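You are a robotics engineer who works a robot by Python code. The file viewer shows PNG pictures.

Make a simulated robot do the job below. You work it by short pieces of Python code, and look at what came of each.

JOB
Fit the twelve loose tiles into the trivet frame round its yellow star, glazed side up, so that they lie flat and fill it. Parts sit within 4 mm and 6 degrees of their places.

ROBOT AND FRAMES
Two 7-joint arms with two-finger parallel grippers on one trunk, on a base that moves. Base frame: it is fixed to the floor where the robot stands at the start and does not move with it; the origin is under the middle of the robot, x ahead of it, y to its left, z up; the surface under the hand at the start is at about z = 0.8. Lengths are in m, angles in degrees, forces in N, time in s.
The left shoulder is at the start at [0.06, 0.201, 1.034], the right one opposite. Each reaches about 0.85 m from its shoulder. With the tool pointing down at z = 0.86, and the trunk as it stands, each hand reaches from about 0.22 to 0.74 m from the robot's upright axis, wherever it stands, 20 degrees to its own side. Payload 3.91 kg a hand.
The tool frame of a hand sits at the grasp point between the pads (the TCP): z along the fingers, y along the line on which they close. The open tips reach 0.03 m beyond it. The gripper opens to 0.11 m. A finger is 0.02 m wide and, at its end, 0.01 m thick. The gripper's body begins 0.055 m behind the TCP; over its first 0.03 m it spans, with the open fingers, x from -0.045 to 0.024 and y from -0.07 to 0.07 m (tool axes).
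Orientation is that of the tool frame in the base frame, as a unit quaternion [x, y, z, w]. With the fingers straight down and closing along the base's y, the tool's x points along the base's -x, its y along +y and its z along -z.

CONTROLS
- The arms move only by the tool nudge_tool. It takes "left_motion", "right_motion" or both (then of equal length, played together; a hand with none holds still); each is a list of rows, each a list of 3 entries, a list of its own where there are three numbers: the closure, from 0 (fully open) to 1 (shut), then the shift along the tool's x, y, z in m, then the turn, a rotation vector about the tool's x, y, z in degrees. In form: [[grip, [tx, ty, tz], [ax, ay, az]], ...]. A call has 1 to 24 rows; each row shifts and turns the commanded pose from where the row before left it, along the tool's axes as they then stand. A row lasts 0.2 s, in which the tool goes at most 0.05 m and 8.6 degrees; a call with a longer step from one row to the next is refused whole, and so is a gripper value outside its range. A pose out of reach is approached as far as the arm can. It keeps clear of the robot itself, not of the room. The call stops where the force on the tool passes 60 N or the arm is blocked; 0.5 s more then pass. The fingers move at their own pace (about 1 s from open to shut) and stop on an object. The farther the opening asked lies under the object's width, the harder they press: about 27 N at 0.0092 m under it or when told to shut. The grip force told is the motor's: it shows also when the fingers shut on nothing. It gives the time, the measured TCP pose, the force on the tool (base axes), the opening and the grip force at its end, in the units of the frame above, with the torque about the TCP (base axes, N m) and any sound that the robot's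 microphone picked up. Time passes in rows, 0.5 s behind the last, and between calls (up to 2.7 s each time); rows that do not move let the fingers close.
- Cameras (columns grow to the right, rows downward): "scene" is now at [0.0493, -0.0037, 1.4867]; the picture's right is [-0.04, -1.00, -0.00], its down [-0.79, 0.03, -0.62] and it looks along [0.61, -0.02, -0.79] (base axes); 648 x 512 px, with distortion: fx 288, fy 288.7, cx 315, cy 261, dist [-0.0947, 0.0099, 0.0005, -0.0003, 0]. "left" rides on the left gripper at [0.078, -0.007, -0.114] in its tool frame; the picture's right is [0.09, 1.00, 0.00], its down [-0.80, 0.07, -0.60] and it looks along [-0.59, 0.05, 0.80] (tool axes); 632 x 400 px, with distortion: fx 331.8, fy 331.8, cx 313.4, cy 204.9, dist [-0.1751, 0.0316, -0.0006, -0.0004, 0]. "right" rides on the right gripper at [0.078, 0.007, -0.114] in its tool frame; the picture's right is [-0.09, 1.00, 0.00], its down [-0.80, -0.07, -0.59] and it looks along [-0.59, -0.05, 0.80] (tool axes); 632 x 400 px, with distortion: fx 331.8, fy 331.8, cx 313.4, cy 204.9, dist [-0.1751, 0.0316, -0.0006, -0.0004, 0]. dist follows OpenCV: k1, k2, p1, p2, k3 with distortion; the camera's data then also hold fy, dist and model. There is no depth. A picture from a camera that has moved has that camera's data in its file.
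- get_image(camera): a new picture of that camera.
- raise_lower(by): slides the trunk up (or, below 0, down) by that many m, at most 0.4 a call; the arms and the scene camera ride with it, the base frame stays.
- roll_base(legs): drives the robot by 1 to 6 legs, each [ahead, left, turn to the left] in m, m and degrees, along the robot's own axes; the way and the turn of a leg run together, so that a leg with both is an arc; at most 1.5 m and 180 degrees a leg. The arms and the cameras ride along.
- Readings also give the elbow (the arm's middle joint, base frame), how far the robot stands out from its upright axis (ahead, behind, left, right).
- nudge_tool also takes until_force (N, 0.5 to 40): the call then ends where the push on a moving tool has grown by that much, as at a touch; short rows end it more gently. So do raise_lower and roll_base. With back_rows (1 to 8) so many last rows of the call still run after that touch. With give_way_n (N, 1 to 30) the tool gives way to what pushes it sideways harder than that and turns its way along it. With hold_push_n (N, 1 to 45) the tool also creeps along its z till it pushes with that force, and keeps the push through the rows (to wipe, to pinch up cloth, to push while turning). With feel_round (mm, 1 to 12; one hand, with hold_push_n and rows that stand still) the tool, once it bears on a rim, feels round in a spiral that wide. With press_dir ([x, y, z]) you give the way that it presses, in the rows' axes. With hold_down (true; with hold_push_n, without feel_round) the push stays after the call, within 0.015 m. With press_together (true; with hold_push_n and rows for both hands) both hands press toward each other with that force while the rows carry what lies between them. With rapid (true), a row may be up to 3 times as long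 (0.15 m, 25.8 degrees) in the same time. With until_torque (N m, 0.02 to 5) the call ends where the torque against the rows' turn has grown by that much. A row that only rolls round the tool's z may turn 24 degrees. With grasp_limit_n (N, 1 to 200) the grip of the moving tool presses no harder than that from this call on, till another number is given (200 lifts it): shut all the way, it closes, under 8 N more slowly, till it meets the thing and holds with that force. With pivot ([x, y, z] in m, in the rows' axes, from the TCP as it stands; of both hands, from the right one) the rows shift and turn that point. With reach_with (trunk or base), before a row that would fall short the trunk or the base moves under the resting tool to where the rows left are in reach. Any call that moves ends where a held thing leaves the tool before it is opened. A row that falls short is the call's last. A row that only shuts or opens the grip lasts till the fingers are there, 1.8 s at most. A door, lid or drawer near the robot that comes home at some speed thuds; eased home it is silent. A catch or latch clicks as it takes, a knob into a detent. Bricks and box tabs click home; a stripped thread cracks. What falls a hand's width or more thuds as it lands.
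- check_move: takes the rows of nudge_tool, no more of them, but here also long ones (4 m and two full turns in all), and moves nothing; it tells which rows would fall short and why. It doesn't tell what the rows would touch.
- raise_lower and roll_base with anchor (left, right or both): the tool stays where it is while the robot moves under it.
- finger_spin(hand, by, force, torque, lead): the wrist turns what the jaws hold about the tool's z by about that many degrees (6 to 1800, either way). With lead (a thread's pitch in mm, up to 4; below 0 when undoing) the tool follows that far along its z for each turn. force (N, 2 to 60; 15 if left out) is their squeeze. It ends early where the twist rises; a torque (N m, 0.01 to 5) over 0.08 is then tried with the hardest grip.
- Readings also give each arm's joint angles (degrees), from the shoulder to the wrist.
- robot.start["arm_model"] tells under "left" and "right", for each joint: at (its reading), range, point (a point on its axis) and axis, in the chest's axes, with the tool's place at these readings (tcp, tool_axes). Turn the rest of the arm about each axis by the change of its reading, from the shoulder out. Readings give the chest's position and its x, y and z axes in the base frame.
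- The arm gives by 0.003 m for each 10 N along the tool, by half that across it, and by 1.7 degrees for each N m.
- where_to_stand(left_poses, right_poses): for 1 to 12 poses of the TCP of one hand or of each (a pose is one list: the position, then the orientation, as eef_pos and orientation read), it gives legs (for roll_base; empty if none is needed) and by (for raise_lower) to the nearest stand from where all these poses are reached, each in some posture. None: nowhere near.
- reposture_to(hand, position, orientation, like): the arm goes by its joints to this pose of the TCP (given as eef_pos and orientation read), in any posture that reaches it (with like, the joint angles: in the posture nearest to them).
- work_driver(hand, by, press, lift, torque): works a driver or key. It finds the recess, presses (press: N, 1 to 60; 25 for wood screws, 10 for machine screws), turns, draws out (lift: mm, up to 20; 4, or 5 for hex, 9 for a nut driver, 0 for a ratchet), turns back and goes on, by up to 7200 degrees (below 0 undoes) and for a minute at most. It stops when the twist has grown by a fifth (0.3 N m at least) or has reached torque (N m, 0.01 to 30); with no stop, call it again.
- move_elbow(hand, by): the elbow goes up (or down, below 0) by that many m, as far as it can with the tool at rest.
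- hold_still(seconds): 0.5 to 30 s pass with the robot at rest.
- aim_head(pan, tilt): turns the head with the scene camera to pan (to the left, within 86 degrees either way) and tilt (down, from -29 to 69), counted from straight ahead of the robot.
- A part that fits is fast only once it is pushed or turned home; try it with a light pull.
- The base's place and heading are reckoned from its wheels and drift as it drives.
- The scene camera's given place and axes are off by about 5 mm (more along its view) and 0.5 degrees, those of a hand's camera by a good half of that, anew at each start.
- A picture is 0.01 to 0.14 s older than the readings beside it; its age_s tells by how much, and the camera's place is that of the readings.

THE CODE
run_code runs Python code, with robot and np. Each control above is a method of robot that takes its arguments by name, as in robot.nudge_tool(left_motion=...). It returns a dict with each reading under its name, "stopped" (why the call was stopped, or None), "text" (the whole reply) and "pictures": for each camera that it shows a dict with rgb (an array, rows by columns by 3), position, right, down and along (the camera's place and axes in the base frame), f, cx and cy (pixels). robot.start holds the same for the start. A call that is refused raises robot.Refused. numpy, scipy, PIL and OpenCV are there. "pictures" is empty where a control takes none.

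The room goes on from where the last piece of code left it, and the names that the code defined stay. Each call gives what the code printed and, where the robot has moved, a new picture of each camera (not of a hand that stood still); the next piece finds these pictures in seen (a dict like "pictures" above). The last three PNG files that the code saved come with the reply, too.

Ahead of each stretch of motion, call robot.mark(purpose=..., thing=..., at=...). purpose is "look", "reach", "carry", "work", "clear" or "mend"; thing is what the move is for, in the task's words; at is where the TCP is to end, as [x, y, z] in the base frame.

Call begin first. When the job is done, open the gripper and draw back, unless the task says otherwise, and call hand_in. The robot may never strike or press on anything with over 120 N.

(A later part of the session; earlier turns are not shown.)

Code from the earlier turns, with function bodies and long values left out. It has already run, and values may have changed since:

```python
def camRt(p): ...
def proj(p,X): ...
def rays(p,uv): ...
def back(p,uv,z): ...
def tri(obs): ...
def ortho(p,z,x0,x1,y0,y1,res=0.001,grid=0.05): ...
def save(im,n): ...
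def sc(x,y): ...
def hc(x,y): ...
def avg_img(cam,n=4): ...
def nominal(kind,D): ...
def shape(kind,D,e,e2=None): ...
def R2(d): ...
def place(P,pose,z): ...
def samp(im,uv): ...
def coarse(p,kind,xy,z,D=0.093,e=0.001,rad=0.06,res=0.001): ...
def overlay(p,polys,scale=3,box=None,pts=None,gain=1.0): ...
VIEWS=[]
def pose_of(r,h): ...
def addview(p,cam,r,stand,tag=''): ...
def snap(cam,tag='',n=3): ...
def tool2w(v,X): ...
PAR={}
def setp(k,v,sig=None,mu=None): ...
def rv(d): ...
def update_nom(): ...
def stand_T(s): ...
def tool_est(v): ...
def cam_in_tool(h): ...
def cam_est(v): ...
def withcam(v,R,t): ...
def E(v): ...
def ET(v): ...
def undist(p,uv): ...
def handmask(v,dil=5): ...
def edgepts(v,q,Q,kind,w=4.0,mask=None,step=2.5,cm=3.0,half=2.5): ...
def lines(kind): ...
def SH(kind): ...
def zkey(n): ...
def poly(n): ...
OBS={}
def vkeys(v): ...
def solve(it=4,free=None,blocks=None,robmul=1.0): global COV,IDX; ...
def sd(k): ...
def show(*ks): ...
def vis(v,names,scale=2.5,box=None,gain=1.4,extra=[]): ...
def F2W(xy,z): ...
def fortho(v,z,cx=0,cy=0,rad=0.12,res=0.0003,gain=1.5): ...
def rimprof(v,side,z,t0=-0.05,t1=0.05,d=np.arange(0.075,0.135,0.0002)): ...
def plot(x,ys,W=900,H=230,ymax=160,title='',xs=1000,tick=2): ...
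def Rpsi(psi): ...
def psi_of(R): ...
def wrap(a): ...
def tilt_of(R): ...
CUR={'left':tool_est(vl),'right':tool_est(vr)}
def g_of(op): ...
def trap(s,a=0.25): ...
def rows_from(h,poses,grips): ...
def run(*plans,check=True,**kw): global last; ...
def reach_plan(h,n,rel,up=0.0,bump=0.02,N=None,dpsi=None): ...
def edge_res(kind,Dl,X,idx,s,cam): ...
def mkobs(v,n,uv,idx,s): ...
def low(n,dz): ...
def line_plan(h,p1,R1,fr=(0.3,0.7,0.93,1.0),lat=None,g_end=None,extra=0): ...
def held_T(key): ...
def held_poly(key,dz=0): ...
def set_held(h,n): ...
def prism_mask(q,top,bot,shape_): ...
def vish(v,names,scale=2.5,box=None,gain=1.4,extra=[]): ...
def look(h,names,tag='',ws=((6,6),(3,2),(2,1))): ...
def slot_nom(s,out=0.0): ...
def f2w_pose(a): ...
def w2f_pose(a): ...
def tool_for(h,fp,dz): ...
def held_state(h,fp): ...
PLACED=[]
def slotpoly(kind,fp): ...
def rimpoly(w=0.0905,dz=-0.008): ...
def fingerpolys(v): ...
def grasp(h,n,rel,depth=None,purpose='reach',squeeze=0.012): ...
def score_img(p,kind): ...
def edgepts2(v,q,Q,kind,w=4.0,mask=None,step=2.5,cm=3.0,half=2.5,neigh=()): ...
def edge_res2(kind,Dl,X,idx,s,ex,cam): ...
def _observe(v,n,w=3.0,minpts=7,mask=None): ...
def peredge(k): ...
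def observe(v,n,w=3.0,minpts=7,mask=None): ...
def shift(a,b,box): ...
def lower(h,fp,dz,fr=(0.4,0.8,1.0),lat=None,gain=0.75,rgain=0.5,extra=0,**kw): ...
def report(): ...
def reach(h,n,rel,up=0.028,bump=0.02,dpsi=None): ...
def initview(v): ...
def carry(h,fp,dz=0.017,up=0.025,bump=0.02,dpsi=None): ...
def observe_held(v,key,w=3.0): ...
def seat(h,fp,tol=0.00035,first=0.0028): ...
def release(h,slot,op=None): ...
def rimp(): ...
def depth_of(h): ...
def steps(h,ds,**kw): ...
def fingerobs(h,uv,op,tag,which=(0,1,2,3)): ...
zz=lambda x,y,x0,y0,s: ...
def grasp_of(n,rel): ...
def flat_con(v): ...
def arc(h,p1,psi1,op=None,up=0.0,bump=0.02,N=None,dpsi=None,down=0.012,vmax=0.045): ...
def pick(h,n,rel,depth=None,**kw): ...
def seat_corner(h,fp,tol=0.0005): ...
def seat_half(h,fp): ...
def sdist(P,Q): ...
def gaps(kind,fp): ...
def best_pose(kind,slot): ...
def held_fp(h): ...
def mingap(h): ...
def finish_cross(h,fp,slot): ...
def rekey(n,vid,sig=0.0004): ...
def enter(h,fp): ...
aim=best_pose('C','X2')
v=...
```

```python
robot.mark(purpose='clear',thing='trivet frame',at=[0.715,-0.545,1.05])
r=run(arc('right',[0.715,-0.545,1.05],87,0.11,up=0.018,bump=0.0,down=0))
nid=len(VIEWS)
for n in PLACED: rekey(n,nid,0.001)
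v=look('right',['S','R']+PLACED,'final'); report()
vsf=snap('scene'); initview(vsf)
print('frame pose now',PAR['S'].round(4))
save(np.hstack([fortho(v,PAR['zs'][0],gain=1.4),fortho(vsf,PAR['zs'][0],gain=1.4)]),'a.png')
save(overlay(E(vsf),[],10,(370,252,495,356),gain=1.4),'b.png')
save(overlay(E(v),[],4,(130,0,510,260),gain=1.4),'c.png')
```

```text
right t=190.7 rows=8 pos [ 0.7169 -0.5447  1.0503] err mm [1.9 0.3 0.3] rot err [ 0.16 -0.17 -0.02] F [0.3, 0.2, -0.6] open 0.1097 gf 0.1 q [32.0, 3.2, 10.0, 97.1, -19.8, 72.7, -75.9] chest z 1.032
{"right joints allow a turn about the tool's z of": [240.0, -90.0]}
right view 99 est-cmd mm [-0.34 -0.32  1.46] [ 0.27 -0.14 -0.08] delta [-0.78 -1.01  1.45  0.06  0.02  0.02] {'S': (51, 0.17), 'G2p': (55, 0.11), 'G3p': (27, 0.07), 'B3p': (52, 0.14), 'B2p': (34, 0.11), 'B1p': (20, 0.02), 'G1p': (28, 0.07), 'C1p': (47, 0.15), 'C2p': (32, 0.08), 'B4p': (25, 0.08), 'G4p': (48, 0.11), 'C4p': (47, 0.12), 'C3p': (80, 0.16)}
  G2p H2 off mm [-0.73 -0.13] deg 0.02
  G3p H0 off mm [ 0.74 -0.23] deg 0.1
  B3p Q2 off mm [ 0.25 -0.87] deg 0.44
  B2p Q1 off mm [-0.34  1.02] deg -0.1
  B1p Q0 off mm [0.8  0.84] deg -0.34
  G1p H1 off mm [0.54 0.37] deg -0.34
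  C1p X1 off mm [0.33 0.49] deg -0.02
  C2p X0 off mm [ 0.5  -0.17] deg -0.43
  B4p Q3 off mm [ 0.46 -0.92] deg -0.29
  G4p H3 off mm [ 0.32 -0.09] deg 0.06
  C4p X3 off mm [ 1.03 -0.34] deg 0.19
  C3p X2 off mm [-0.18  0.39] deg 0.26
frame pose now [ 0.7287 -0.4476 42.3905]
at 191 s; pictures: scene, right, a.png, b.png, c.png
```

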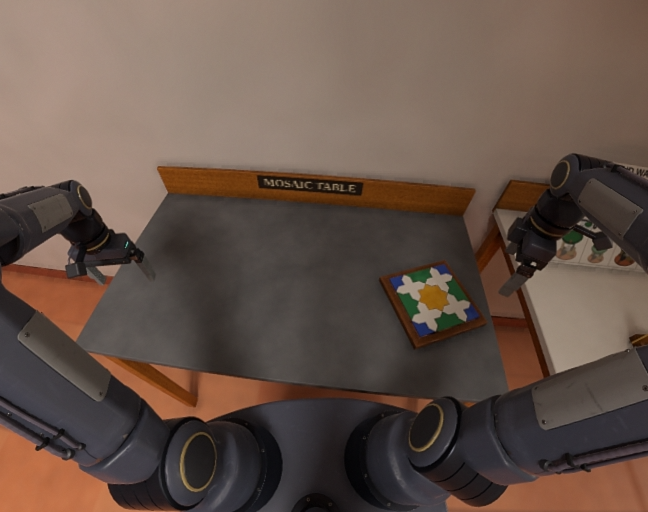

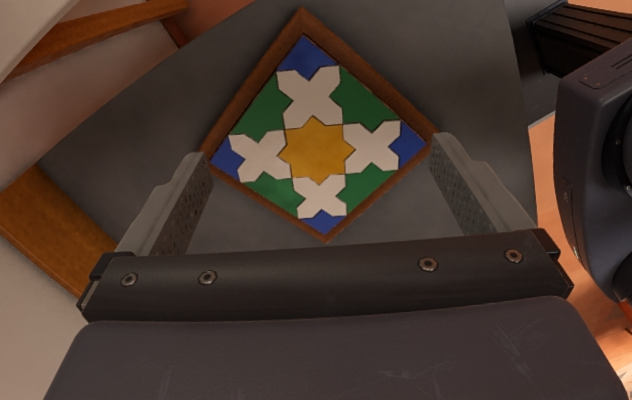

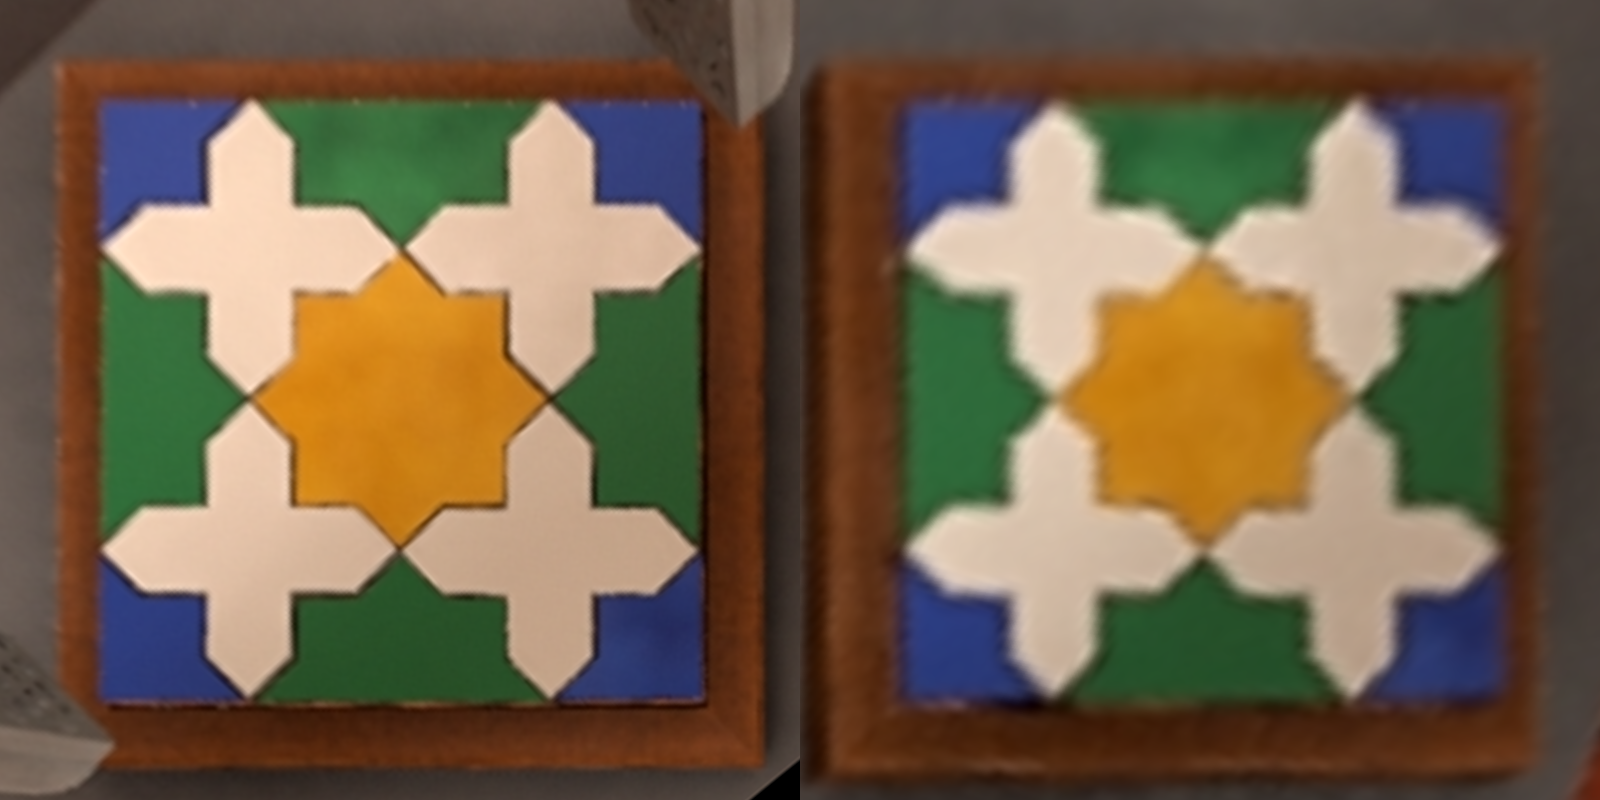

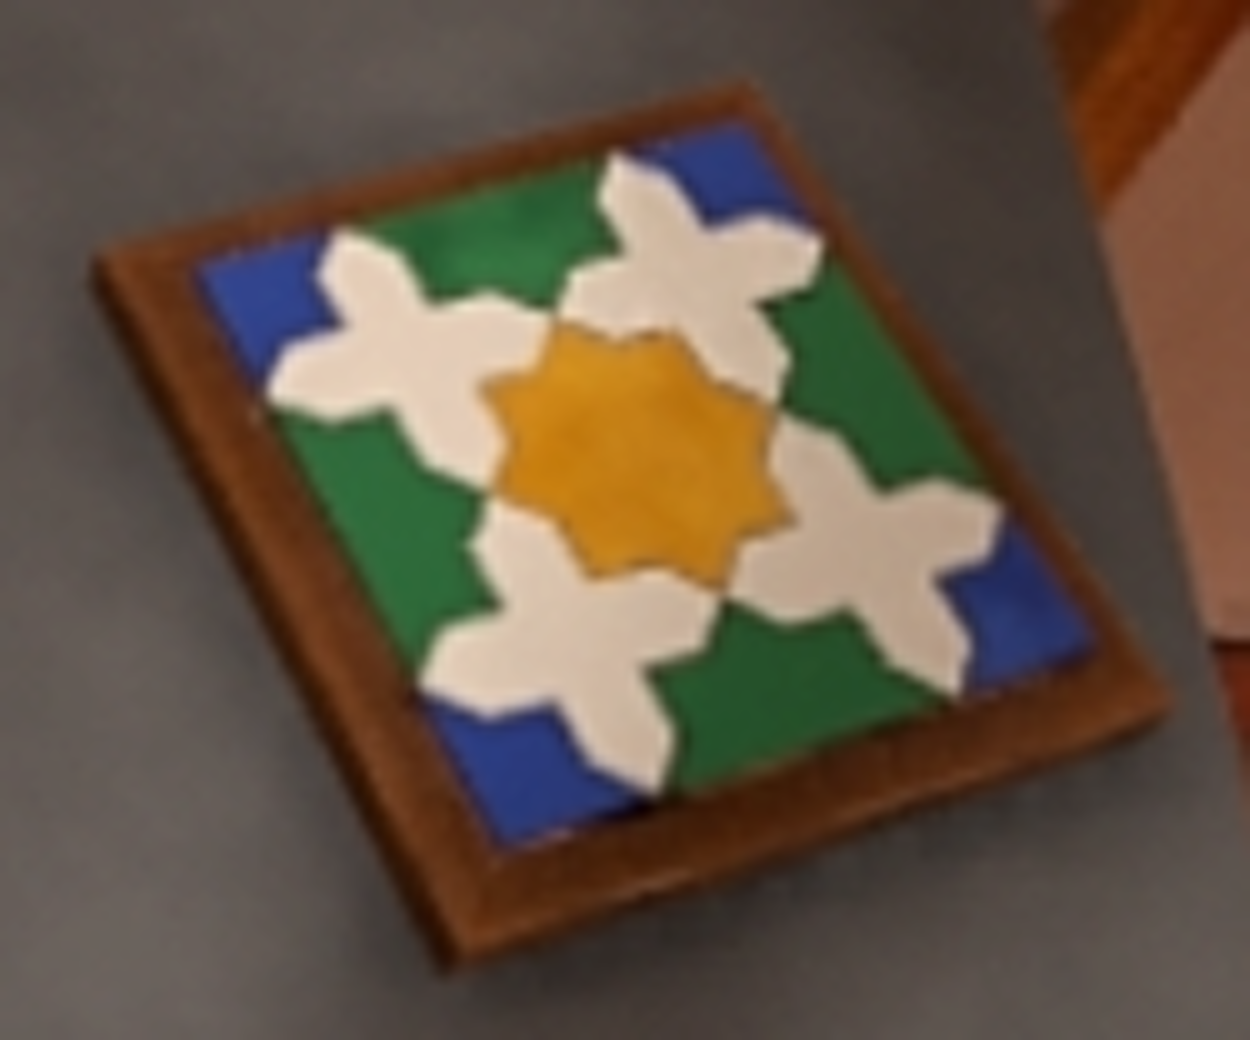

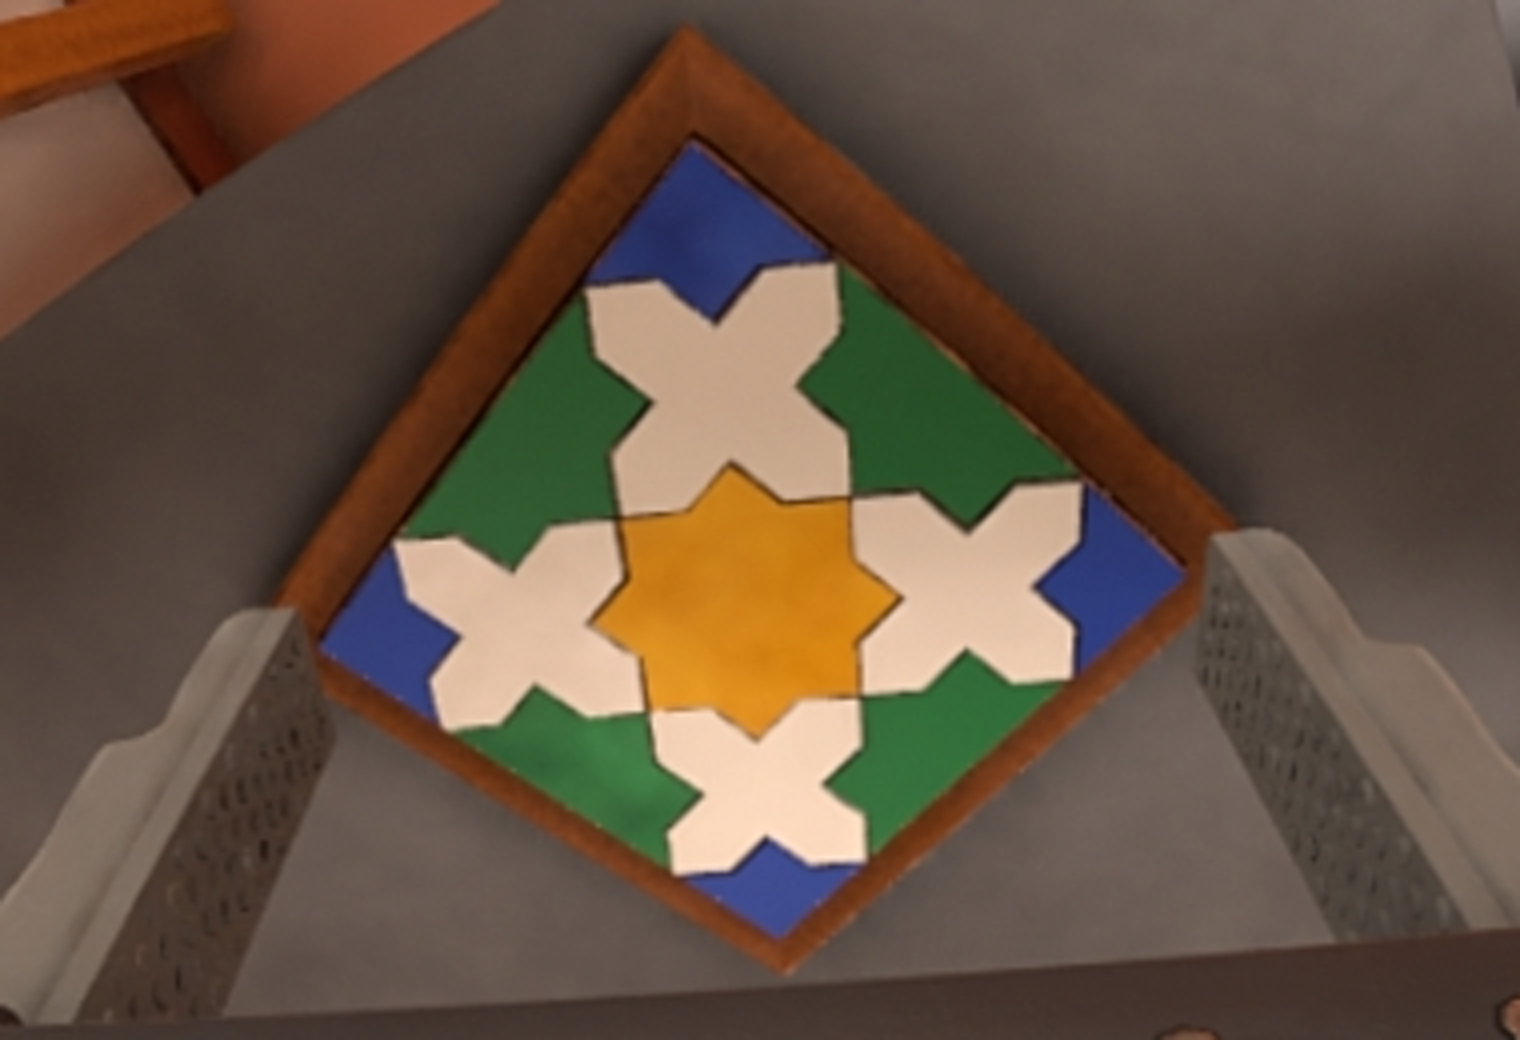

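Request:
hand_in()

```text
Handed in.
```

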